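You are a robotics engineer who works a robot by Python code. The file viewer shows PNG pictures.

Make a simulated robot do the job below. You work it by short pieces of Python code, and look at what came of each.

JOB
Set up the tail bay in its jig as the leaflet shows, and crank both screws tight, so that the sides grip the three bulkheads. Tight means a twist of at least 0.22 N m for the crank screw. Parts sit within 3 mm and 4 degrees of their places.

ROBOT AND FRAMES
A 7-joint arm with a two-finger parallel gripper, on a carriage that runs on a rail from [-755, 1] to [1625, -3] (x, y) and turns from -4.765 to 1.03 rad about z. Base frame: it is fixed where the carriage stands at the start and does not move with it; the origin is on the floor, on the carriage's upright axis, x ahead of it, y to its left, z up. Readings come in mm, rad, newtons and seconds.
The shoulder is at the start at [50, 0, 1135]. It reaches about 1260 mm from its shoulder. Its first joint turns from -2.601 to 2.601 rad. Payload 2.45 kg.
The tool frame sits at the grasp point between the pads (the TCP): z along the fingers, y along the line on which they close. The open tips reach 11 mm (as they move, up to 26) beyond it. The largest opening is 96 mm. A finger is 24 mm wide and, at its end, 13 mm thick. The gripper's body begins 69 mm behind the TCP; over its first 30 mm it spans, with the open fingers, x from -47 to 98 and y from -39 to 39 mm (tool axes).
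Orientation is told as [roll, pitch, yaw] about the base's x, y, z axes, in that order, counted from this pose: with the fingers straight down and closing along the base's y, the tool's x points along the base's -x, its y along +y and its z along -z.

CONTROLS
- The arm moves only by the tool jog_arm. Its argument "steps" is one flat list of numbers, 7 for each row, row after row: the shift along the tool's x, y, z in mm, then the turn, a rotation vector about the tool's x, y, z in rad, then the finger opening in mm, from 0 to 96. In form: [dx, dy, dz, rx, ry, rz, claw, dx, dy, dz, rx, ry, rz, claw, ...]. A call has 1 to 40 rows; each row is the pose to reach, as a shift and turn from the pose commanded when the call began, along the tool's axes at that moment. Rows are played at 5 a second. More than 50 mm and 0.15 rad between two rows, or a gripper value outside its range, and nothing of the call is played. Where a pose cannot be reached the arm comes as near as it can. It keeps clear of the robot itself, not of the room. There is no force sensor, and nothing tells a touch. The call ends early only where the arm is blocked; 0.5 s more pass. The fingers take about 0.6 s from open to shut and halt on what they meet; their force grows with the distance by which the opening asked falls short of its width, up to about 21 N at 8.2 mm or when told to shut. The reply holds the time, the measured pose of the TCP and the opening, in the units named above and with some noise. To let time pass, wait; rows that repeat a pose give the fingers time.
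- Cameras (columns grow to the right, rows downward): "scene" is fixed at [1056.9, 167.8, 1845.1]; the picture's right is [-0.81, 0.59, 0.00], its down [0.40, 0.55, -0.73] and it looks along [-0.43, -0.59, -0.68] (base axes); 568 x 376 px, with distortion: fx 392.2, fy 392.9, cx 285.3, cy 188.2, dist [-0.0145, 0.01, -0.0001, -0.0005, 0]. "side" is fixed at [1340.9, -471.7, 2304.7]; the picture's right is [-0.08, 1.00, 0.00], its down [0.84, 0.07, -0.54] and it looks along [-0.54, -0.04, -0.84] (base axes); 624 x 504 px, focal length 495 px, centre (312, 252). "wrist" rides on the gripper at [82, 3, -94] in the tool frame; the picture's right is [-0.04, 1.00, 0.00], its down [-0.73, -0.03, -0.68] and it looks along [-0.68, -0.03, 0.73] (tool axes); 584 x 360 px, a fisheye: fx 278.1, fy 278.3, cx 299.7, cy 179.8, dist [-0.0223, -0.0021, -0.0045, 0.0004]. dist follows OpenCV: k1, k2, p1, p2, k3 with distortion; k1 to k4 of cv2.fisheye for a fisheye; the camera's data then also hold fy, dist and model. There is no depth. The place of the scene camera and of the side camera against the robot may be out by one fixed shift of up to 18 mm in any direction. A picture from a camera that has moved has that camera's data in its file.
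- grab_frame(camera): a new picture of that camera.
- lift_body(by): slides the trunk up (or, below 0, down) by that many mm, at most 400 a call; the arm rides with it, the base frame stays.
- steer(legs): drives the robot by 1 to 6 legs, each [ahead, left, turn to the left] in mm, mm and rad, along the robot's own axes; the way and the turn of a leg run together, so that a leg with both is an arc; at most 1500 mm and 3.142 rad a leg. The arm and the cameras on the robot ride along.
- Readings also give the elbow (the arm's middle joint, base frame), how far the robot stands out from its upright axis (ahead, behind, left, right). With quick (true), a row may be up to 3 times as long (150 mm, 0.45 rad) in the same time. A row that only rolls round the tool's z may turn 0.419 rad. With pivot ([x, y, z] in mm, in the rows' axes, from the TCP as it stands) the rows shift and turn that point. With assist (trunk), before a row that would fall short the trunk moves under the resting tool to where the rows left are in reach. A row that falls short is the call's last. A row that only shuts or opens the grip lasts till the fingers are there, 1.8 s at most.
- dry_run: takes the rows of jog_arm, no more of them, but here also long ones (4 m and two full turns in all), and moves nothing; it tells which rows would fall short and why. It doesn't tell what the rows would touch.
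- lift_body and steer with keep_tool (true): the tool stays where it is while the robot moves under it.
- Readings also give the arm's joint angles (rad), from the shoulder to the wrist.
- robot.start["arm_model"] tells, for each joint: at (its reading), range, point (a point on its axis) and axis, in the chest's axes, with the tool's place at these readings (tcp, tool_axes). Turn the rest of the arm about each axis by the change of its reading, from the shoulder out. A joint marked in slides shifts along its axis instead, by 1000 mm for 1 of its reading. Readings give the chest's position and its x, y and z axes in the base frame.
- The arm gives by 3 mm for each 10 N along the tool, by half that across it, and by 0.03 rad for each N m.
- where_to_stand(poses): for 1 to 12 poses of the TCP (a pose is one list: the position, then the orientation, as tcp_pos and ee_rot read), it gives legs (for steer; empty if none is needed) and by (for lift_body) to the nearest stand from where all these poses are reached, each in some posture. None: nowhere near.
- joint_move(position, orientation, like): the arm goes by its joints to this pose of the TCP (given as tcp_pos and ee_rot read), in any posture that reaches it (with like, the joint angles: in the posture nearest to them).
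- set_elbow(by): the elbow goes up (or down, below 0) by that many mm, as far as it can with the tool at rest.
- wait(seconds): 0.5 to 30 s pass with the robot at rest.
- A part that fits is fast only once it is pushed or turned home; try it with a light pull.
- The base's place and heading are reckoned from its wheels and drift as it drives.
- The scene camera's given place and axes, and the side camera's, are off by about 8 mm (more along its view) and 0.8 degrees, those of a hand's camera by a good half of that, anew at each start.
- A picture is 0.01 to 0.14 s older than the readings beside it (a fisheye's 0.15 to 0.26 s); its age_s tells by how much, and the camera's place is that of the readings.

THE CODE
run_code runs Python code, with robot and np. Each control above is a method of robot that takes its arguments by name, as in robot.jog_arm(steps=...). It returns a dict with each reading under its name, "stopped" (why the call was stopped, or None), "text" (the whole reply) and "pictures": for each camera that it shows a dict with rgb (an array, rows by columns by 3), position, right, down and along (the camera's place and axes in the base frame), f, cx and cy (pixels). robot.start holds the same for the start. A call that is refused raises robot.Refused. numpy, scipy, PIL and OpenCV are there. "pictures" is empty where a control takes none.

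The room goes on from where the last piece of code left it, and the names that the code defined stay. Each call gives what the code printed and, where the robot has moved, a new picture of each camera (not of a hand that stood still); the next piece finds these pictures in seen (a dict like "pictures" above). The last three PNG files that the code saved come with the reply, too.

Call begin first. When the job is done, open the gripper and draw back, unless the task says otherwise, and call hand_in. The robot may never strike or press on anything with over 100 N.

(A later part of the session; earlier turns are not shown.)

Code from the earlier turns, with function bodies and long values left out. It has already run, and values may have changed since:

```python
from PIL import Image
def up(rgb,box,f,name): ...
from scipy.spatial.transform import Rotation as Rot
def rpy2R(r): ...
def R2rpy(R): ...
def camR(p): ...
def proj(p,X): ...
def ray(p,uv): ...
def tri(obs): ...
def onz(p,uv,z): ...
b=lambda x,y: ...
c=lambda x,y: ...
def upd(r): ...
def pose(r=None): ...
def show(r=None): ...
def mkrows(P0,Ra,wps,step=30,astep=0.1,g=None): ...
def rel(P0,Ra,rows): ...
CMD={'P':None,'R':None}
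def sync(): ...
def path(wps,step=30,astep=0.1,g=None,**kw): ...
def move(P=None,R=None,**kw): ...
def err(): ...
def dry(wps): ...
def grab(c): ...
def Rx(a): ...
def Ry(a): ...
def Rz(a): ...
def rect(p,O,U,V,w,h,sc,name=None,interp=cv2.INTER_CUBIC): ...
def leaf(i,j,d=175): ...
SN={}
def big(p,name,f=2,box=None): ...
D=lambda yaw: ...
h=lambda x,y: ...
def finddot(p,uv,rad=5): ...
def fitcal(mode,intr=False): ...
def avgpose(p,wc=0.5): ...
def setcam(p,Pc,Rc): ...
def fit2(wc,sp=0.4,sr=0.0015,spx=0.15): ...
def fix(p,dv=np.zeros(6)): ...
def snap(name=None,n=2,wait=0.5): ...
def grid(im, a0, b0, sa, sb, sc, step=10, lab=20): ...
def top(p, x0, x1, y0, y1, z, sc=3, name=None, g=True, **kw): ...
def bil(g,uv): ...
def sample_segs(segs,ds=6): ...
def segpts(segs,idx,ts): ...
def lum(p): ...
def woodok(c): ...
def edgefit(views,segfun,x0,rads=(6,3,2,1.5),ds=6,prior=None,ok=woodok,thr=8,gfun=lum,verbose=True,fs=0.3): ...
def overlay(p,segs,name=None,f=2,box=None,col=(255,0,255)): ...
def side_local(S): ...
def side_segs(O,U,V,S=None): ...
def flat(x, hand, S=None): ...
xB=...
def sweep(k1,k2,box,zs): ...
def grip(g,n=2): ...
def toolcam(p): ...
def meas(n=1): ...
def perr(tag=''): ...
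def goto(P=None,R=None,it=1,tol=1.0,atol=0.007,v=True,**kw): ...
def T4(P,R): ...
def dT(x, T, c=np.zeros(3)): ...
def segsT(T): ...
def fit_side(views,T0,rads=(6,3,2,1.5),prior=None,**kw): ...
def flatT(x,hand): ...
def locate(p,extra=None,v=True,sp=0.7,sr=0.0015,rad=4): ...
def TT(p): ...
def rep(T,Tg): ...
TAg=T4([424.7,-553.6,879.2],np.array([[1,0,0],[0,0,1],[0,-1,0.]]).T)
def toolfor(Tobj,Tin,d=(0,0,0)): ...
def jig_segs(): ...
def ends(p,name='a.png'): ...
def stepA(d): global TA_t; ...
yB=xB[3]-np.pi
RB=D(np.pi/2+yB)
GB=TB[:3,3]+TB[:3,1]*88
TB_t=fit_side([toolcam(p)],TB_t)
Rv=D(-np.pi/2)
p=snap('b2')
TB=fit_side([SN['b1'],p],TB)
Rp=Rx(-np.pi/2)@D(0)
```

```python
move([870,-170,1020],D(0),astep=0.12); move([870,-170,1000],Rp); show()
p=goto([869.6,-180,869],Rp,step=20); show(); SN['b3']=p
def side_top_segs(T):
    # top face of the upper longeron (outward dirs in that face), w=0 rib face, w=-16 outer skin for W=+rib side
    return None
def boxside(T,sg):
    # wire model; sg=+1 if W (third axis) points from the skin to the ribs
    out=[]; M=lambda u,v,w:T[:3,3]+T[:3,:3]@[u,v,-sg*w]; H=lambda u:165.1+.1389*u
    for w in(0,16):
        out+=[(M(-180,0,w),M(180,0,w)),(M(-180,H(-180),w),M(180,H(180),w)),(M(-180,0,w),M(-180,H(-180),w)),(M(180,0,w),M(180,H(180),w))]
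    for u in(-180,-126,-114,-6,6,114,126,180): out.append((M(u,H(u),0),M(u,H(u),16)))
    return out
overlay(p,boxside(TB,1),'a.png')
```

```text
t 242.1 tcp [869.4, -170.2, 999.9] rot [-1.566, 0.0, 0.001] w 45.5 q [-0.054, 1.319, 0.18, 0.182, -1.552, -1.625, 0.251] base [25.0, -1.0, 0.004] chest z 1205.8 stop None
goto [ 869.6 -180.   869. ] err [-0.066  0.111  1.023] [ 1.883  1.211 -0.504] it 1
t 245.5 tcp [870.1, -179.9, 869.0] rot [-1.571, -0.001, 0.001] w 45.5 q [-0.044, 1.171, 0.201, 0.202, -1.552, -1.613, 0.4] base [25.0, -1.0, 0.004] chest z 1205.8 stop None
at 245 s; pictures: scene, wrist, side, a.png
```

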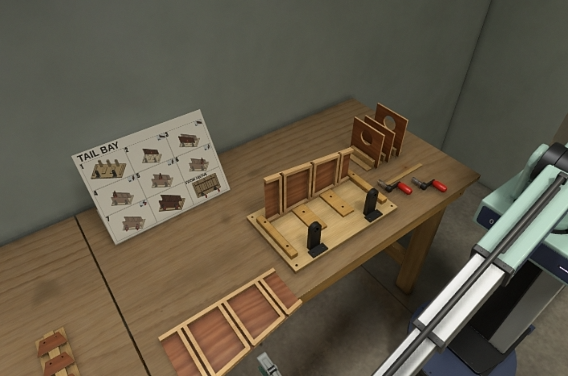

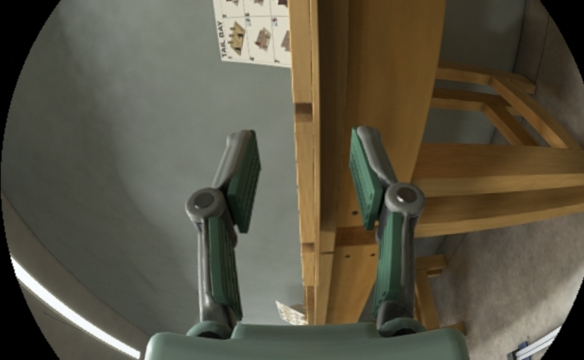

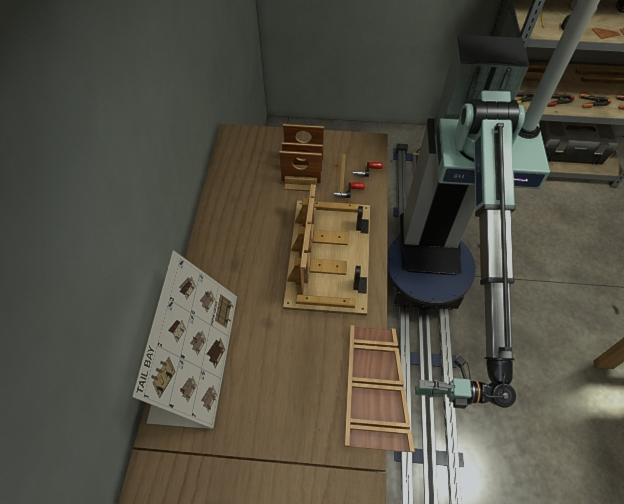

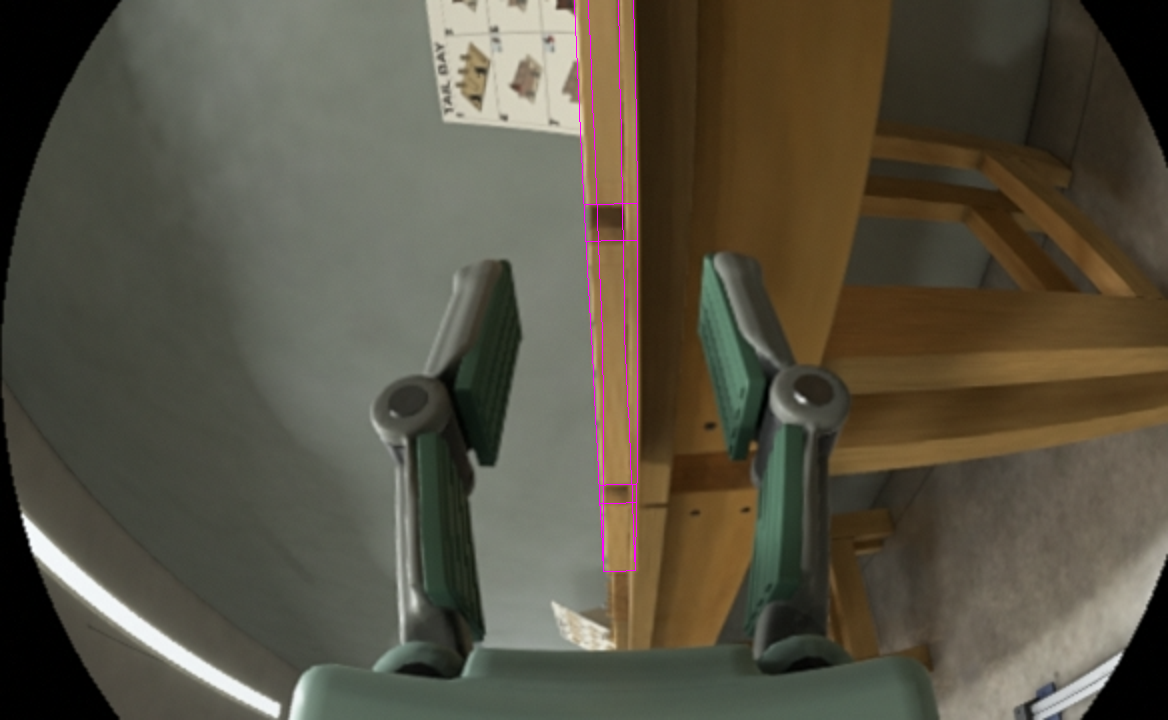

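```python
move([869.6,-254,869],step=12); p=perr('in'); SN['b4']=p
grip(22,2); grip(0,5); p=perr('closed'); print(p['w']); SN['b5']=p
TB_t=np.linalg.inv(TT(p))@TB; print(TB_t)
move([869.6,-254,900],step=5); p=perr('lift'); print(p['w']); SN['b6']=p
Image.fromarray(np.hstack([overlay(toolcam(SN[k]),boxside(TB_t,1),None,3,(230,0,380,340)) for k in('b4','b5','b6')])).save('a.png')
```

```text
in [0.186 0.112 0.029] [1.582 1.217 0.11 ] [0.051, 1.171, 0.201, 0.202, -1.588, -1.525, 0.4]
closed [ 0.279  0.093 -0.253] [3.614 1.893 0.272] [0.051, 1.171, 0.201, 0.202, -1.587, -1.525, 0.4]
15.9
[[ -1.      0.001   0.004   0.057]
 [ -0.004   0.004  -1.     -8.514]
 [ -0.001  -1.     -0.004 152.727]
 [  0.      0.      0.      1.   ]]
lift [ 0.204 -0.973 -0.27 ] [-0.113 -0.439  0.677] [0.051, 1.203, 0.195, 0.197, -1.588, -1.525, 0.368]
15.9
at 253 s; pictures: scene, wrist, side, a.png
```

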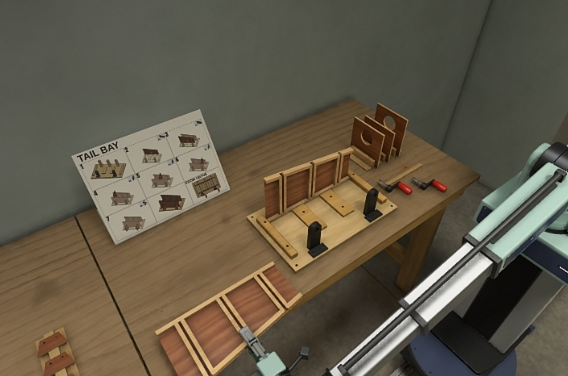

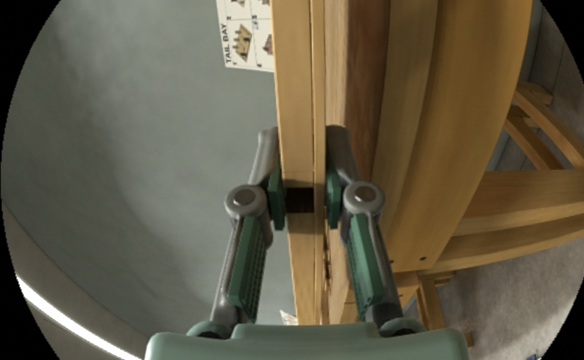

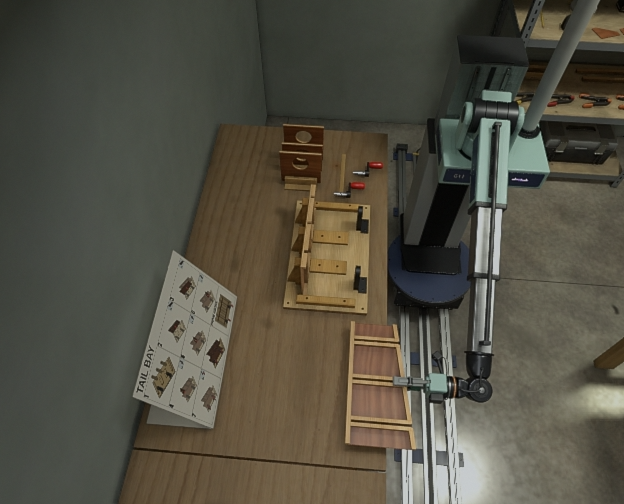

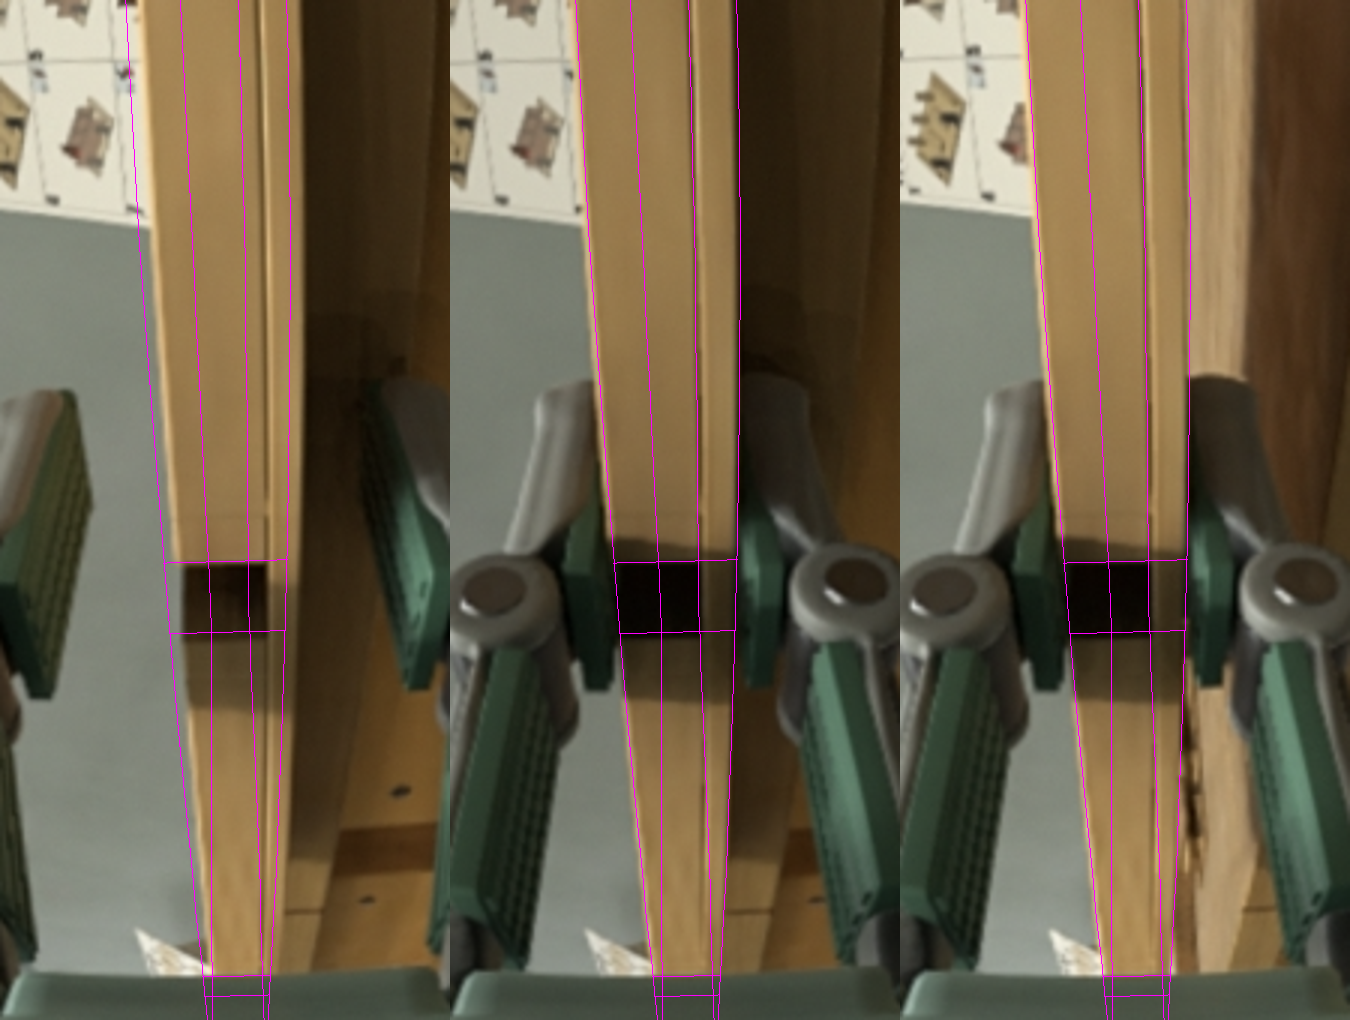

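```python
move([860,-260,1080],step=15); move([820,-350,1150],D(0),step=15,astep=0.07); p=perr('hang'); print(p['w']); SN['b7']=p
move([700,-423,1190],step=25); move([425,-423,1190],step=25); p=perr('over'); SN['b8']=p; show()
Image.fromarray(np.hstack([overlay(toolcam(SN[k]),boxside(TB_t,1),None,3,(230,0,380,340)) for k in('b6','b7','b8')])).save('a.png')
q=locate(p); overlay(q,jig_segs()+boxside(TT(q)@TB_t,1),'b.png')
```

```text
hang [1.879 0.716 0.091] [-0.13   4.201  2.175] [0.442, 1.763, 0.188, 0.19, -0.002, -1.765, -0.442]
15.9
over [2.179 0.782 0.756] [0.886 5.049 1.603] [0.881, 1.923, 0.063, 0.063, -0.002, -1.925, -0.88]
t 266.9 tcp [426.7, -422.2, 1191.2] rot [0.0, 0.004, 0.001] w 15.9 q [0.881, 1.923, 0.063, 0.063, -0.002, -1.925, -0.88] base [25.0, -1.0, 0.004] chest z 1205.8 stop None
dots ['b2f', 'r2f'] corr [-0.225 -0.647  0.417] [-1.181 -0.074  0.325] res 0.11
at 267 s; pictures: scene, wrist, side, a.png, b.png
```

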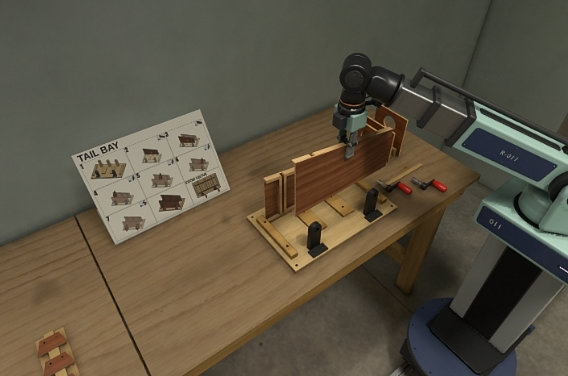

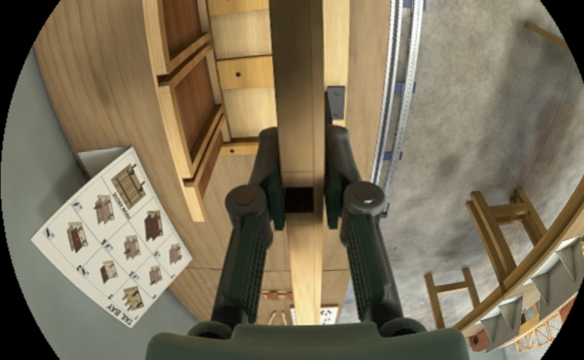

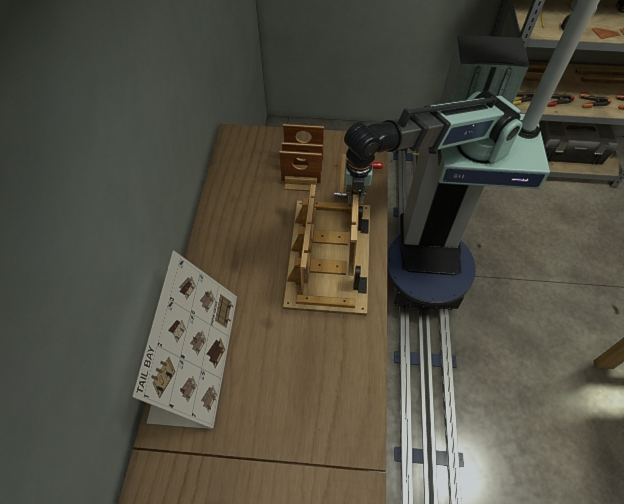

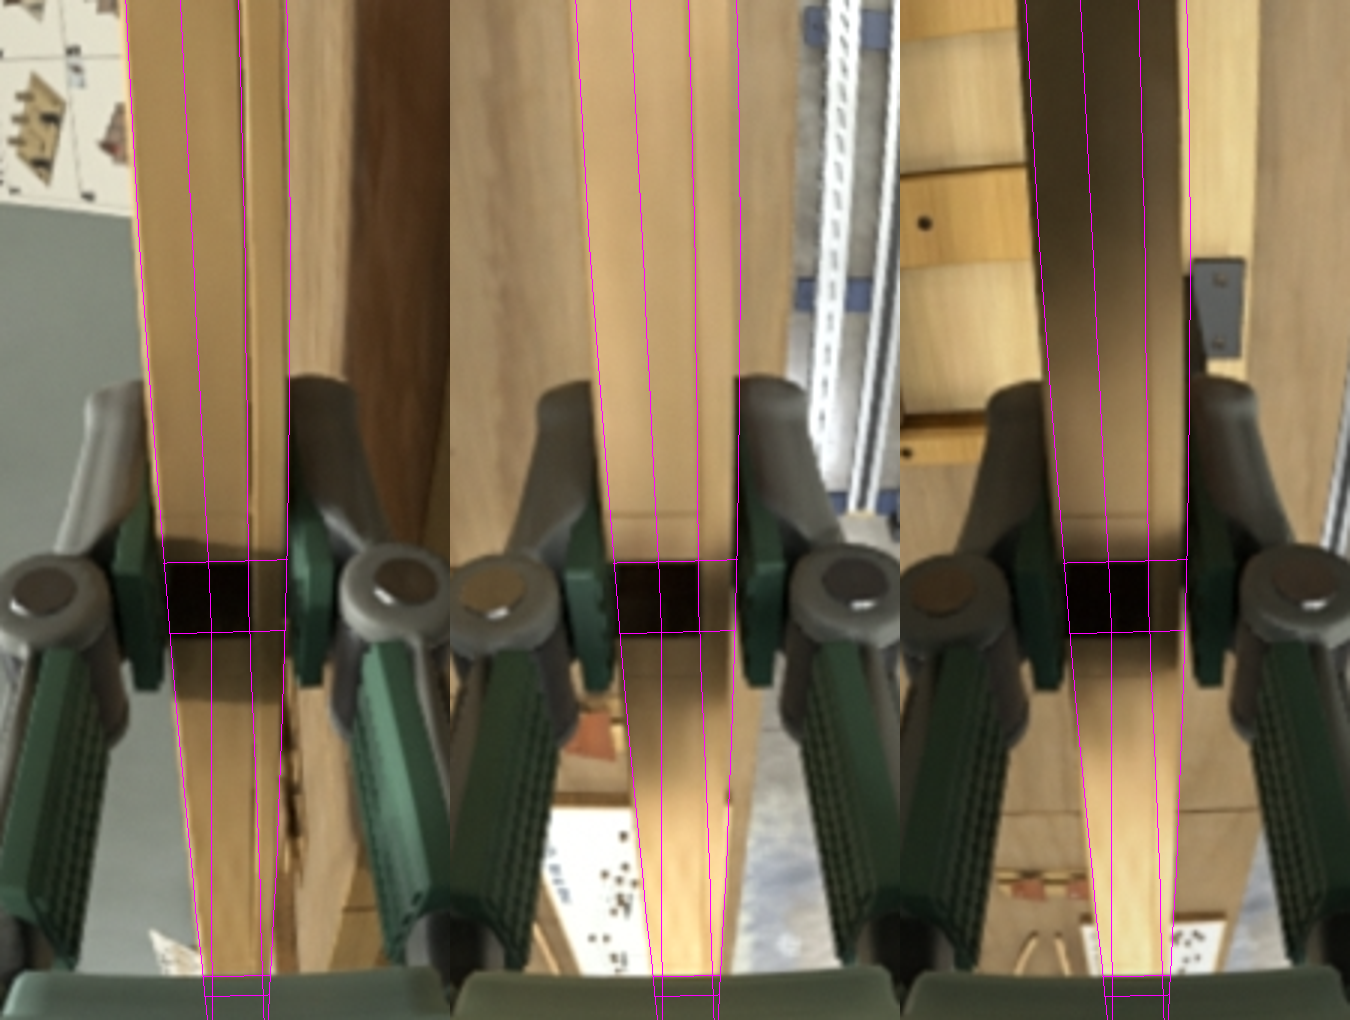

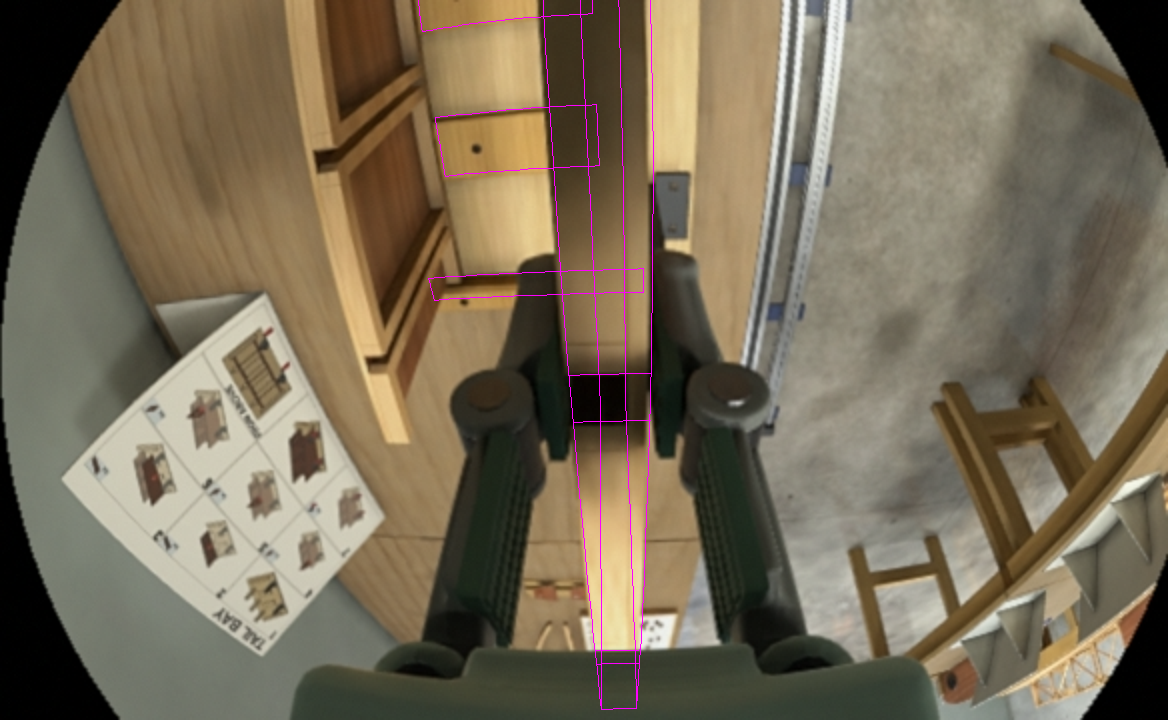

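```python
def front(p,x,y0,y1,z0,z1,sc=3,name=None,g=True,**kw):
    # plane x=const, y to the right, z up
    im=rect(p,[x,y0,z1],[0,1,0],[0,0,-1],y1-y0,z1-z0,sc)
    if g: im=grid(im,y0,z1,1,-1,sc,**kw)
    if name: Image.fromarray(im).save(name)
    return im
Image.fromarray(np.hstack([front(SN[k],113,-720,-510,850,1070,3) for k in('j3','k0')])).save('a.png')
Image.fromarray(np.hstack([front(SN[k],113,-720,-510,850,1070,3) for k in('j2','k3')])).save('b.png')
Image.fromarray(np.hstack([top(SN[k],330,400,-570,-410,890,6,step=5,lab=10) for k in('k3','k9','k0','k7')])).save('c.png')
```

```text
at 267 s; pictures: a.png, b.png, c.png
```

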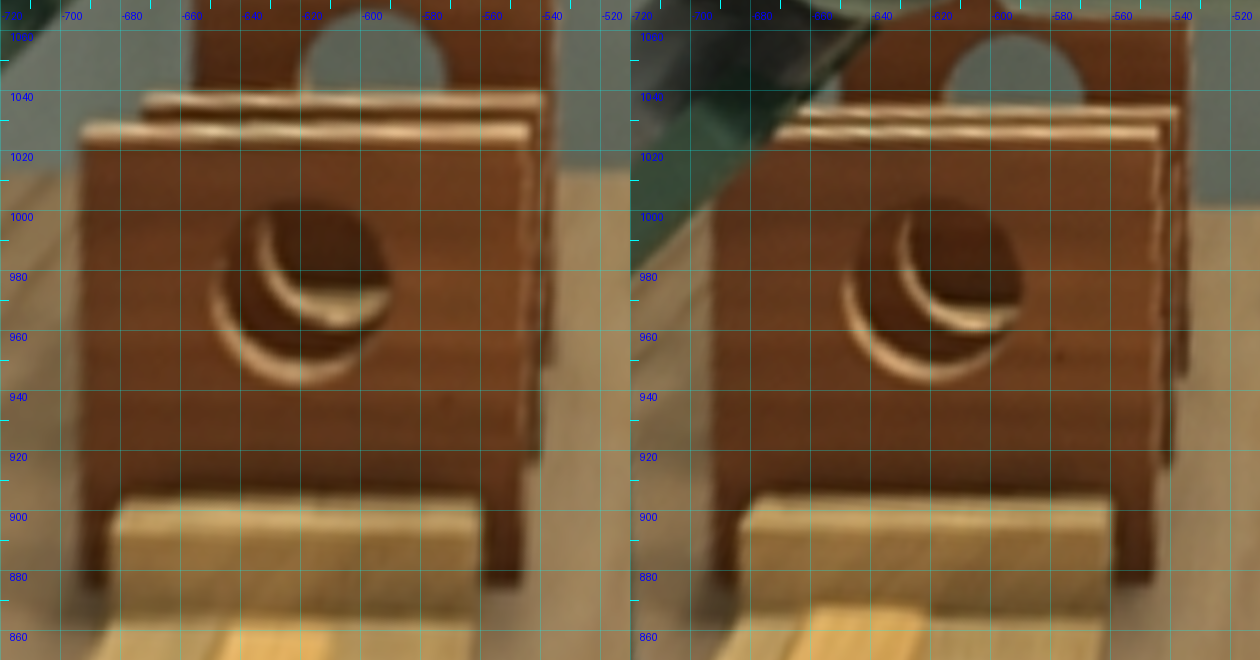

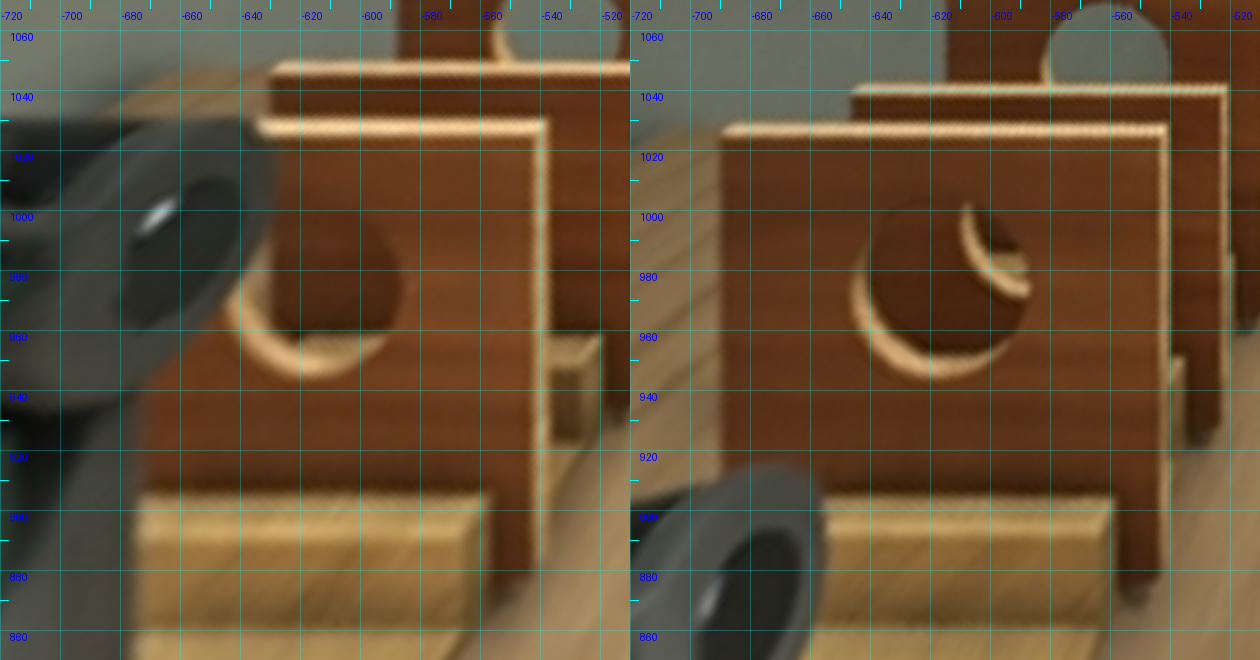

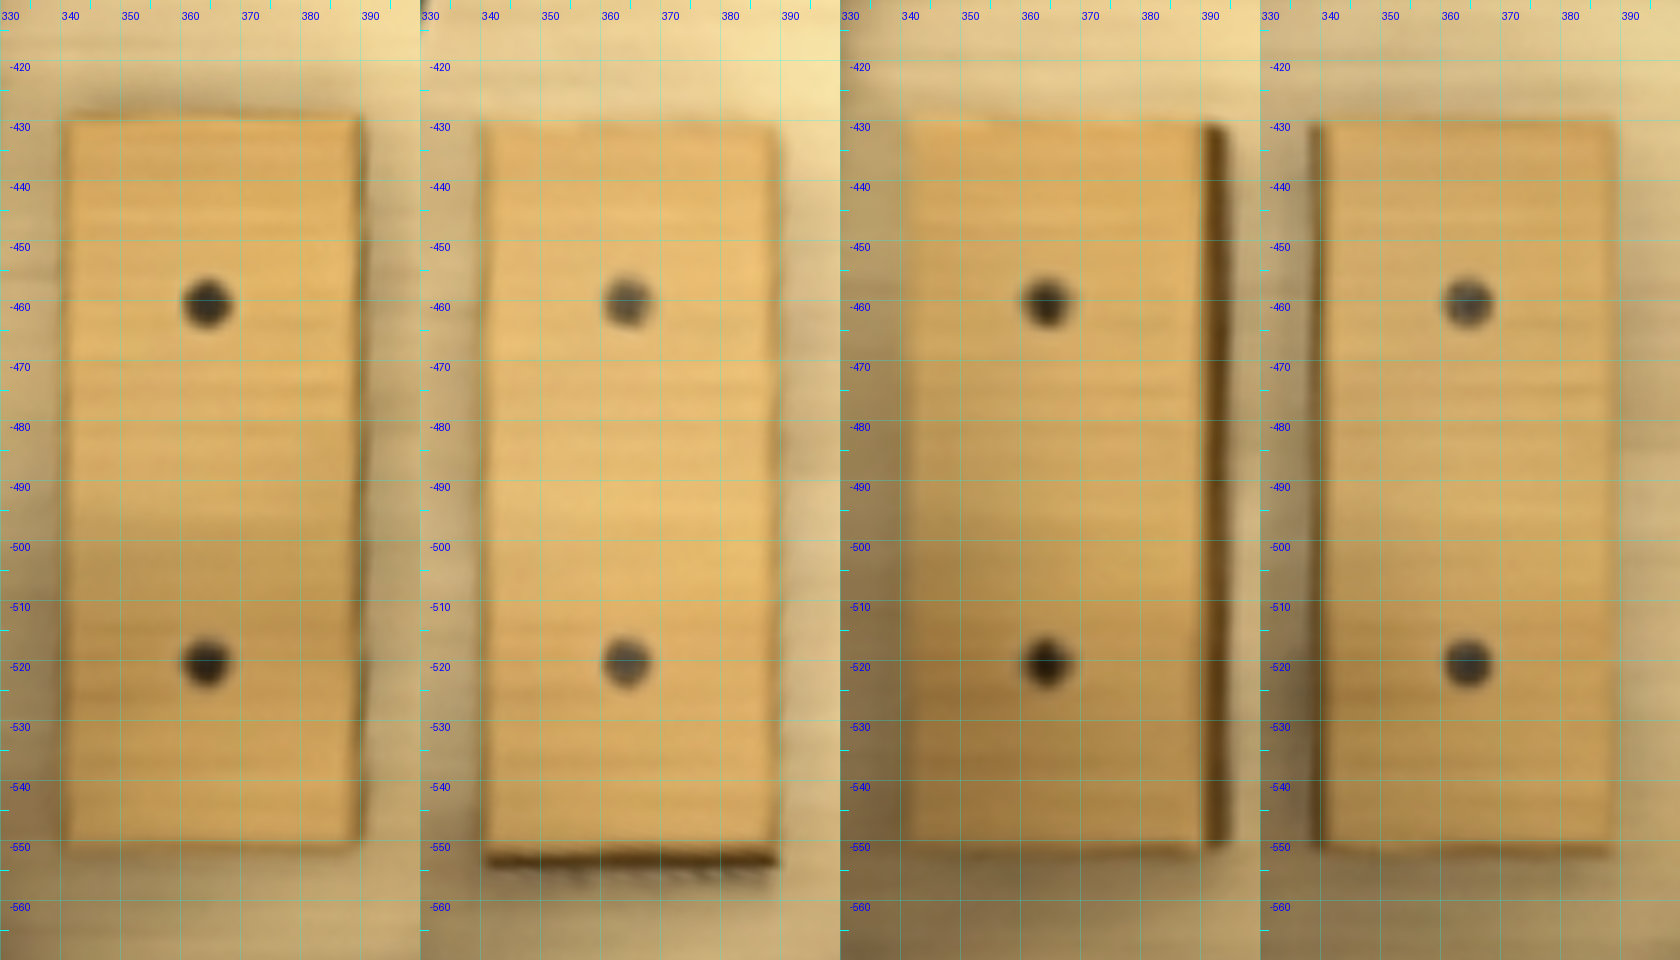

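```python
TB_t=T4([0.06,-8.1,152.7],Rot.from_rotvec([0,0,0.002]).as_matrix()@Rot.from_matrix(np.array([[-1,0.001,0],[0,0,-1],[-0.001,-1,0]])).as_matrix())
TBg=T4([424.7,-423,879.2],TAg[:3,:3])
P,R=toolfor(TBg,TB_t); print(P,R2rpy(R))
p=goto(P+[0,-4,150],R,atol=0.005); rep(TT(locate(p))@TB_t,TBg)
p=goto(P+[0,-3,60],R,step=12,atol=0.005); rep(TT(locate(p))@TB_t,TBg)
p=goto(P+[0,0,27],R,step=8,atol=0.005); q=locate(p); rep(TT(q)@TB_t,TBg)
overlay(q,jig_segs()+boxside(TT(q)@TB_t,1),'b.png')
up(grab('scene')['rgb'],(240,120,420,280),6,'a.png')
```

```text
[ 424.896 -414.9   1031.9  ] [0.    0.001 0.002]
goto [ 424.896 -418.9   1181.9  ] err [ 0.981 -0.484 -0.015] [-0.017  3.226  0.053] it 1
dots ['b2f', 'r2f'] corr [-0.803  0.161  0.155] [0.009 0.449 0.14 ] res 0.17
  off [ -0.383  -4.322 150.157] rot [-0.008  3.675  0.193]
goto [ 424.896 -417.9   1091.9  ] err [ 0.084 -0.372  0.511] [ 1.124  2.359 -0.316] it 0
dots ['b1f', 'b2f', 'b2n', 'r2f'] corr [-0.162 -0.526  0.712] [-0.699  0.359  0.358] res 0.12
  off [-0.489 -3.836 61.221] rot [0.424 2.717 0.041]
goto [ 424.896 -414.9   1058.9  ] err [-0.409  0.267  0.03 ] [-0.427  3.023 -3.292] it 0
dots ['b1f', 'b2f', 'b2n', 'r2f'] corr [-0.594  0.199 -0.631] [0.408 1.375 2.595] res 0.19
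  off [-1.683  0.461 26.397] rot [-0.025  4.399 -0.697]
at 274 s; pictures: scene, wrist, side, b.png, a.png
```

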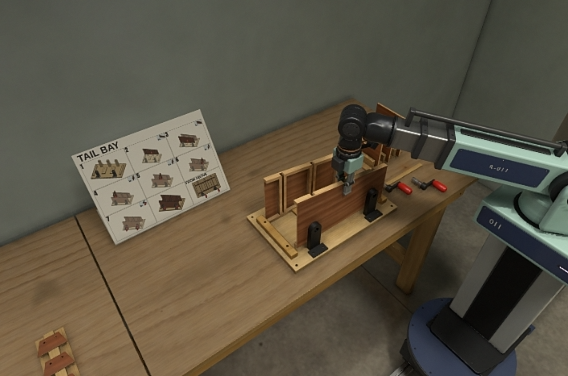

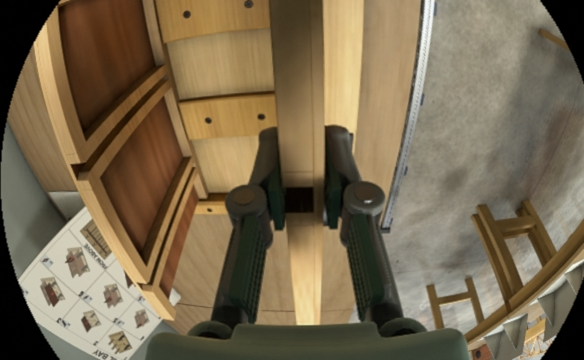

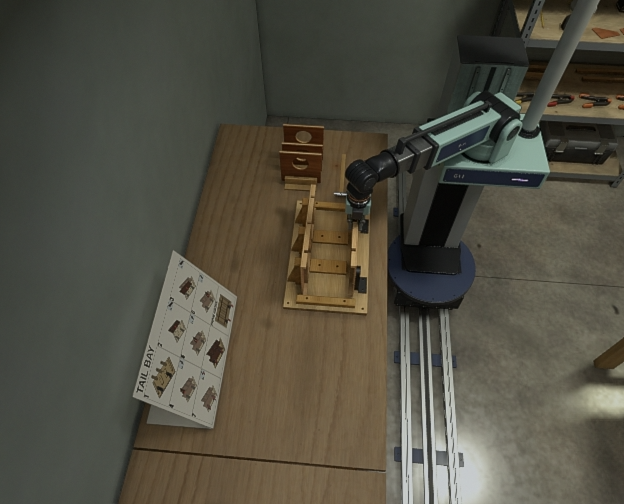

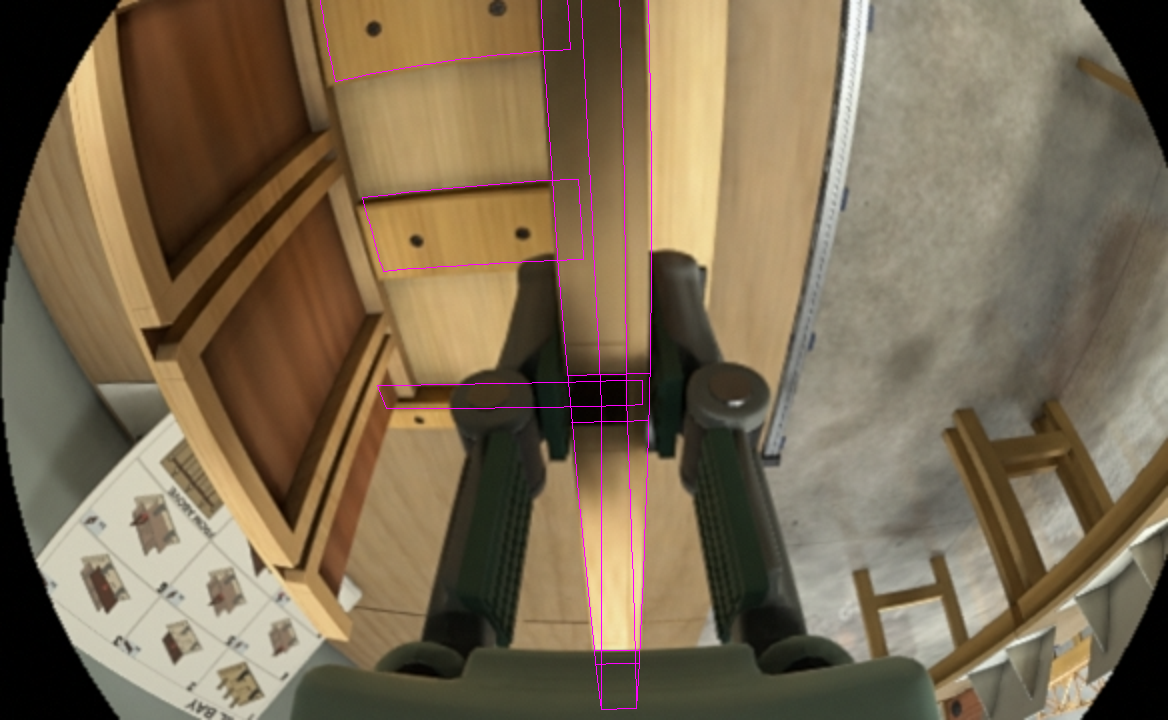

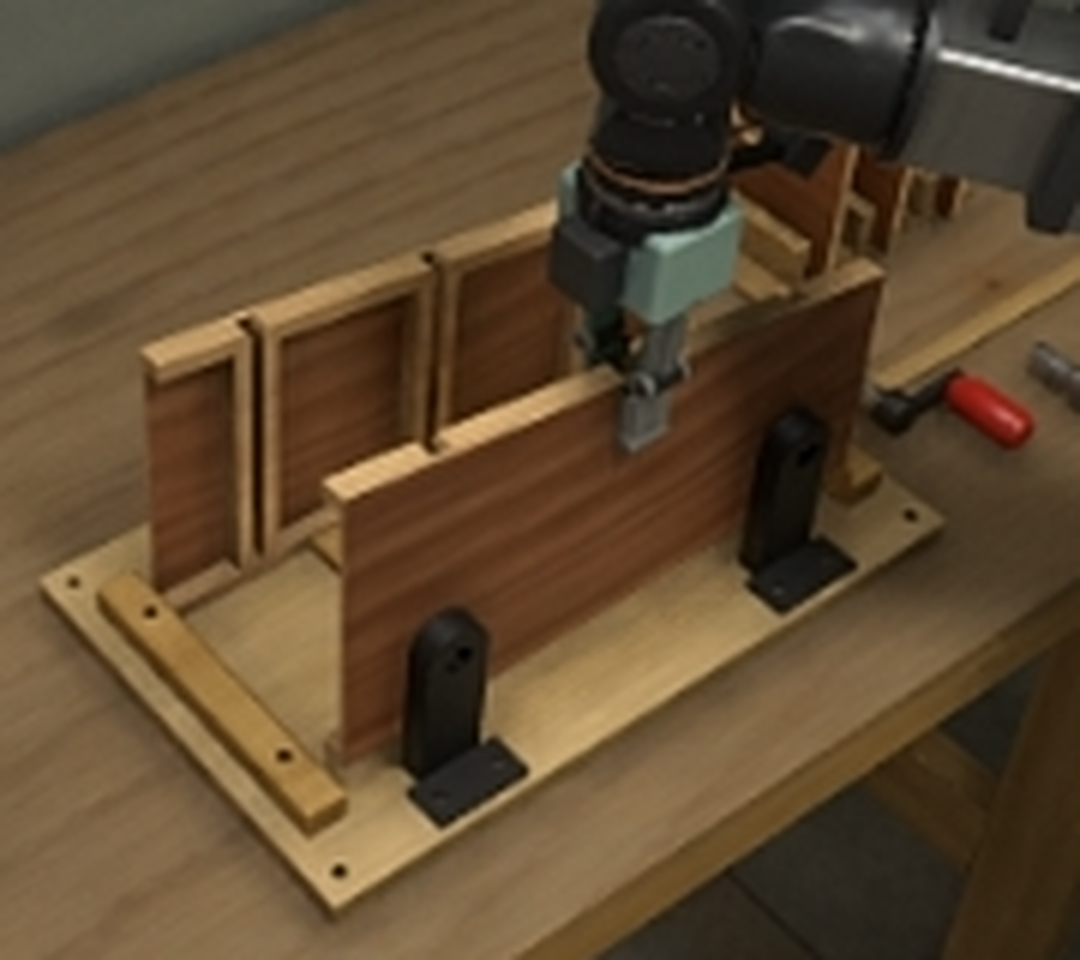

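```python
for dz in (22,17,12,7,3,0.5,-1):
    move(P+[1.2,0,dz],R,step=3); p=perr(str(dz)); q=locate(p,v=False); rep(TT(q)@TB_t,TBg)
    if p['Pt'][2]-CMD['P'][2]>2: break
SN['b9']=p
Image.fromarray(np.hstack([overlay(toolcam(SN[k]),boxside(TB_t,1),None,3,(230,0,380,340)) for k in('b8','b9')])).save('b.png')
up(grab('scene')['rgb'],(240,120,420,280),6,'a.png')
```

```text
22 [-0.137  0.651 -0.252] [ 0.736  1.475 -0.224] [0.871, 1.688, 0.044, 0.044, -0.002, -1.688, -0.871]
  off [ 0.2    0.417 21.426] rot [0.812 2.575 0.187]
17 [ 0.85   0.326 -0.306] [ 0.27   1.26  -0.349] [0.871, 1.679, 0.042, 0.044, -0.002, -1.679, -0.871]
  off [ 0.188  0.351 16.514] rot [0.602 3.129 0.739]
12 [-1.674  1.05  -0.516] [-1.892  2.378 -0.992] [0.873, 1.669, 0.042, 0.044, -0.002, -1.669, -0.871]
  off [-0.29   0.697 11.428] rot [-1.303  2.814 -0.786]
7 [-0.482 -0.359 -0.578] [-0.54   3.036  0.04 ] [0.871, 1.66, 0.042, 0.044, -0.002, -1.662, -0.871]
  off [0.127 0.301 6.665] rot [0.381 3.935 0.513]
3 [-0.711  0.248 -1.95 ] [ 1.513  2.898 -0.001] [0.873, 1.651, 0.042, 0.044, -0.002, -1.653, -0.871]
  off [0.055 0.047 2.386] rot [1.554 4.136 0.564]
0.5 [-1.394 -0.613 -0.761] [ 0.233 -0.91   0.036] [0.874, 1.648, 0.042, 0.044, 0.0, -1.646, -0.873]
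  off [ 0.488 -0.009  0.359] rot [ 1.058 -0.054  0.602]
-1 [-1.484 -0.253  0.239] [ 0.233 -0.91   0.036] [0.874, 1.648, 0.042, 0.044, 0.0, -1.646, -0.873]
  off [0.472 0.027 0.09 ] rot [ 0.868 -0.01   0.413]
at 282 s; pictures: scene, wrist, side, b.png, a.png
```

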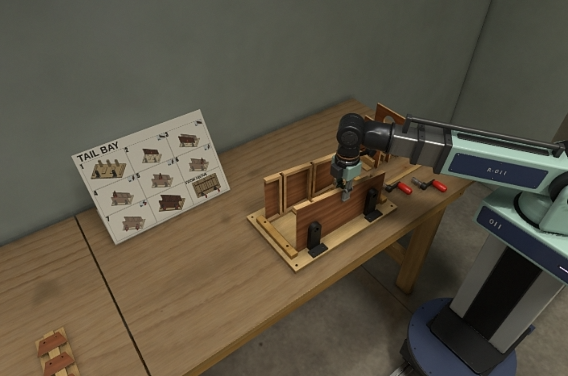

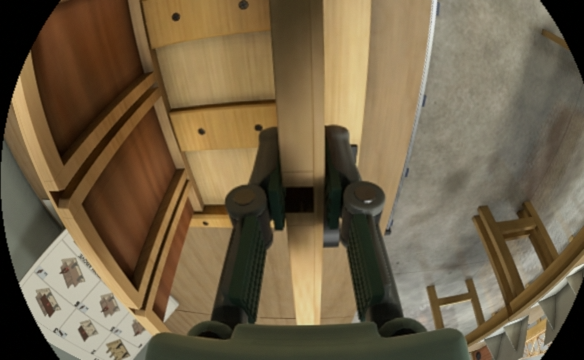

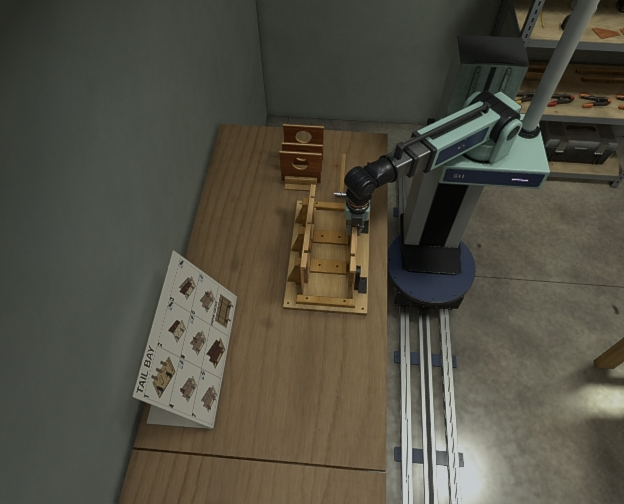

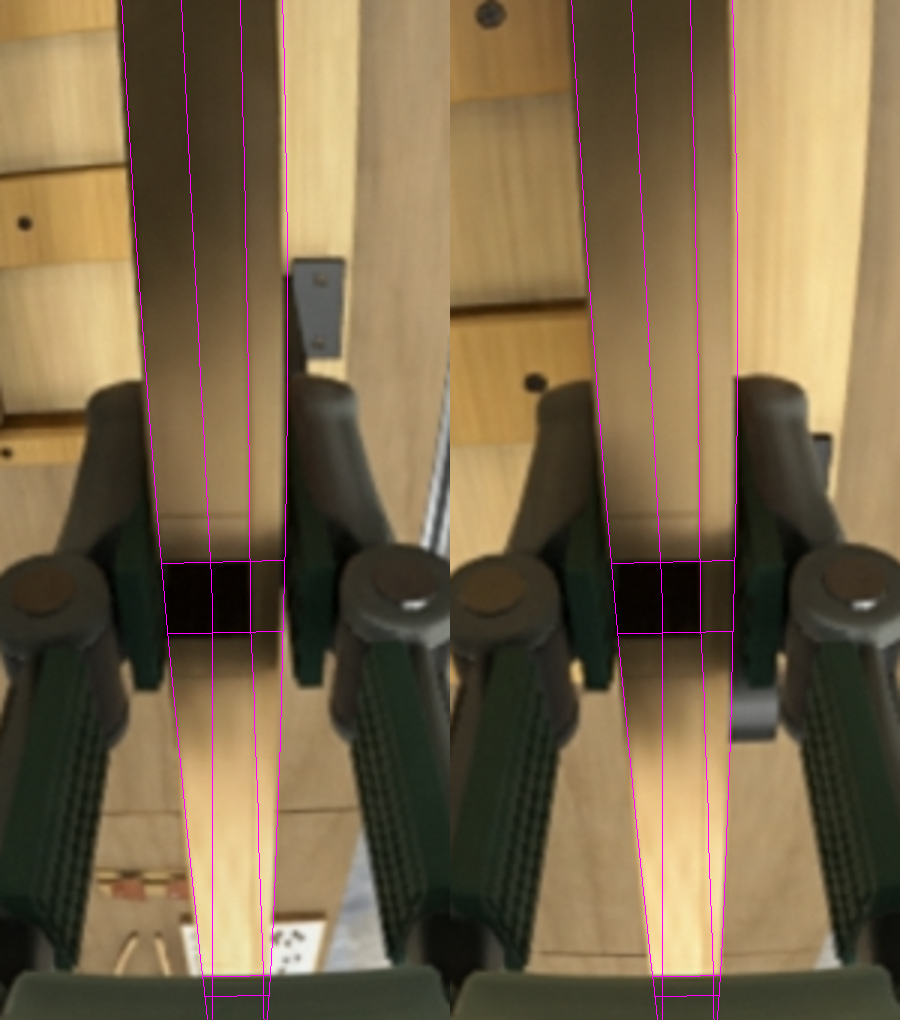

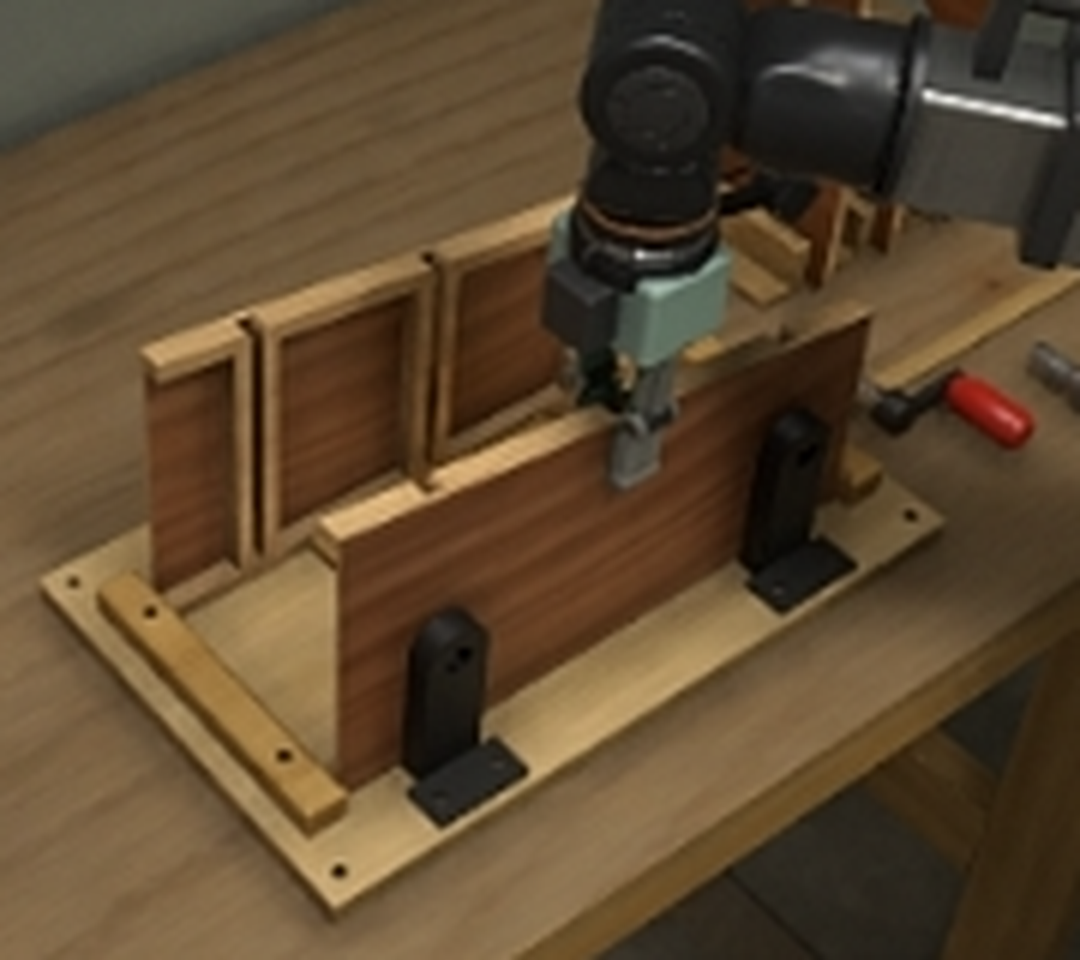

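```python
grip(14,2); grip(20,2); grip(26,2); grip(44,2); robot.wait(seconds=1)
move(CMD['P']+[0,0,80],step=10); move([425,-450,1160],step=20); grip(96,2)
p=goto([330,-490,1160],D(0),it=0); SN['m0']=locate(p)
p=goto([425,-420,1150],D(-np.pi/2),it=0); SN['m1']=locate(p)
p=goto([520,-490,1160],D(-np.pi),it=0); SN['m2']=locate(p)
p=goto([400,-490,1160],D(-np.pi),it=0); SN['m3']=locate(p)
TA=fit_side([SN[k] for k in('m0','m1','m2','m3')],TAg,rads=(3,2,1.5)); rep(TA,TAg)
TB=fit_side([SN[k] for k in('m0','m2','m3')],TBg,rads=(3,2,1.5)); rep(TB,TBg)
for k,n in zip(('m0','m1','m2'),'abc'): overlay(SN[k],boxside(TA,-1)+boxside(TB,1),n+'.png')
```

```text
goto [ 330. -490. 1160.] err [-0.536 -1.17  -0.161] [ 0.962 -0.595  2.599] it 0
dots ['b1f', 'b1n', 'b2f', 'b2n'] corr [ 0.214  0.231 -0.235] [ 0.416 -0.113  0.344] res 0.08
goto [ 425. -420. 1150.] err [ 0.126 -0.032 -0.763] [-2.216  2.955  1.424] it 0
dots ['b1f', 'b2f', 'r1f', 'r2f', 'cNR', 'cNL'] corr [-0.04  -0.022  0.638] [ 0.075 -0.64  -0.791] res 0.11
goto [ 520. -490. 1160.] err [-0.344 -0.138 -0.133] [4.882 2.827 2.377] it 0
dots ['b1f', 'b1n', 'b2f', 'b2n', 'r1f'] corr [-0.007  0.042 -0.453] [-0.042 -0.209 -0.92 ] res 0.12
goto [ 400. -490. 1160.] err [ 0.814 -1.627 -0.127] [3.438 2.209 3.695] it 0
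dots ['b1f', 'b1n'] corr [-0.894  0.63  -0.003] [ 0.711  0.98  -0.161] res 0.12
fit [ 0.292 -0.007  0.694 -0.001  0.001 -0.   ] n [275, 242, 270, 148] med 0.17
  off [ 0.175 -0.098  0.694] rot [-1.07   1.384 -0.218]
fit [0.063 2.195 0.154 0.    0.    0.002] n [80, 129, 21] med 0.13
  off [0.062 2.207 0.154] rot [0.144 0.012 1.959]
at 303 s; pictures: scene, wrist, side, a.png, b.png, c.png
```

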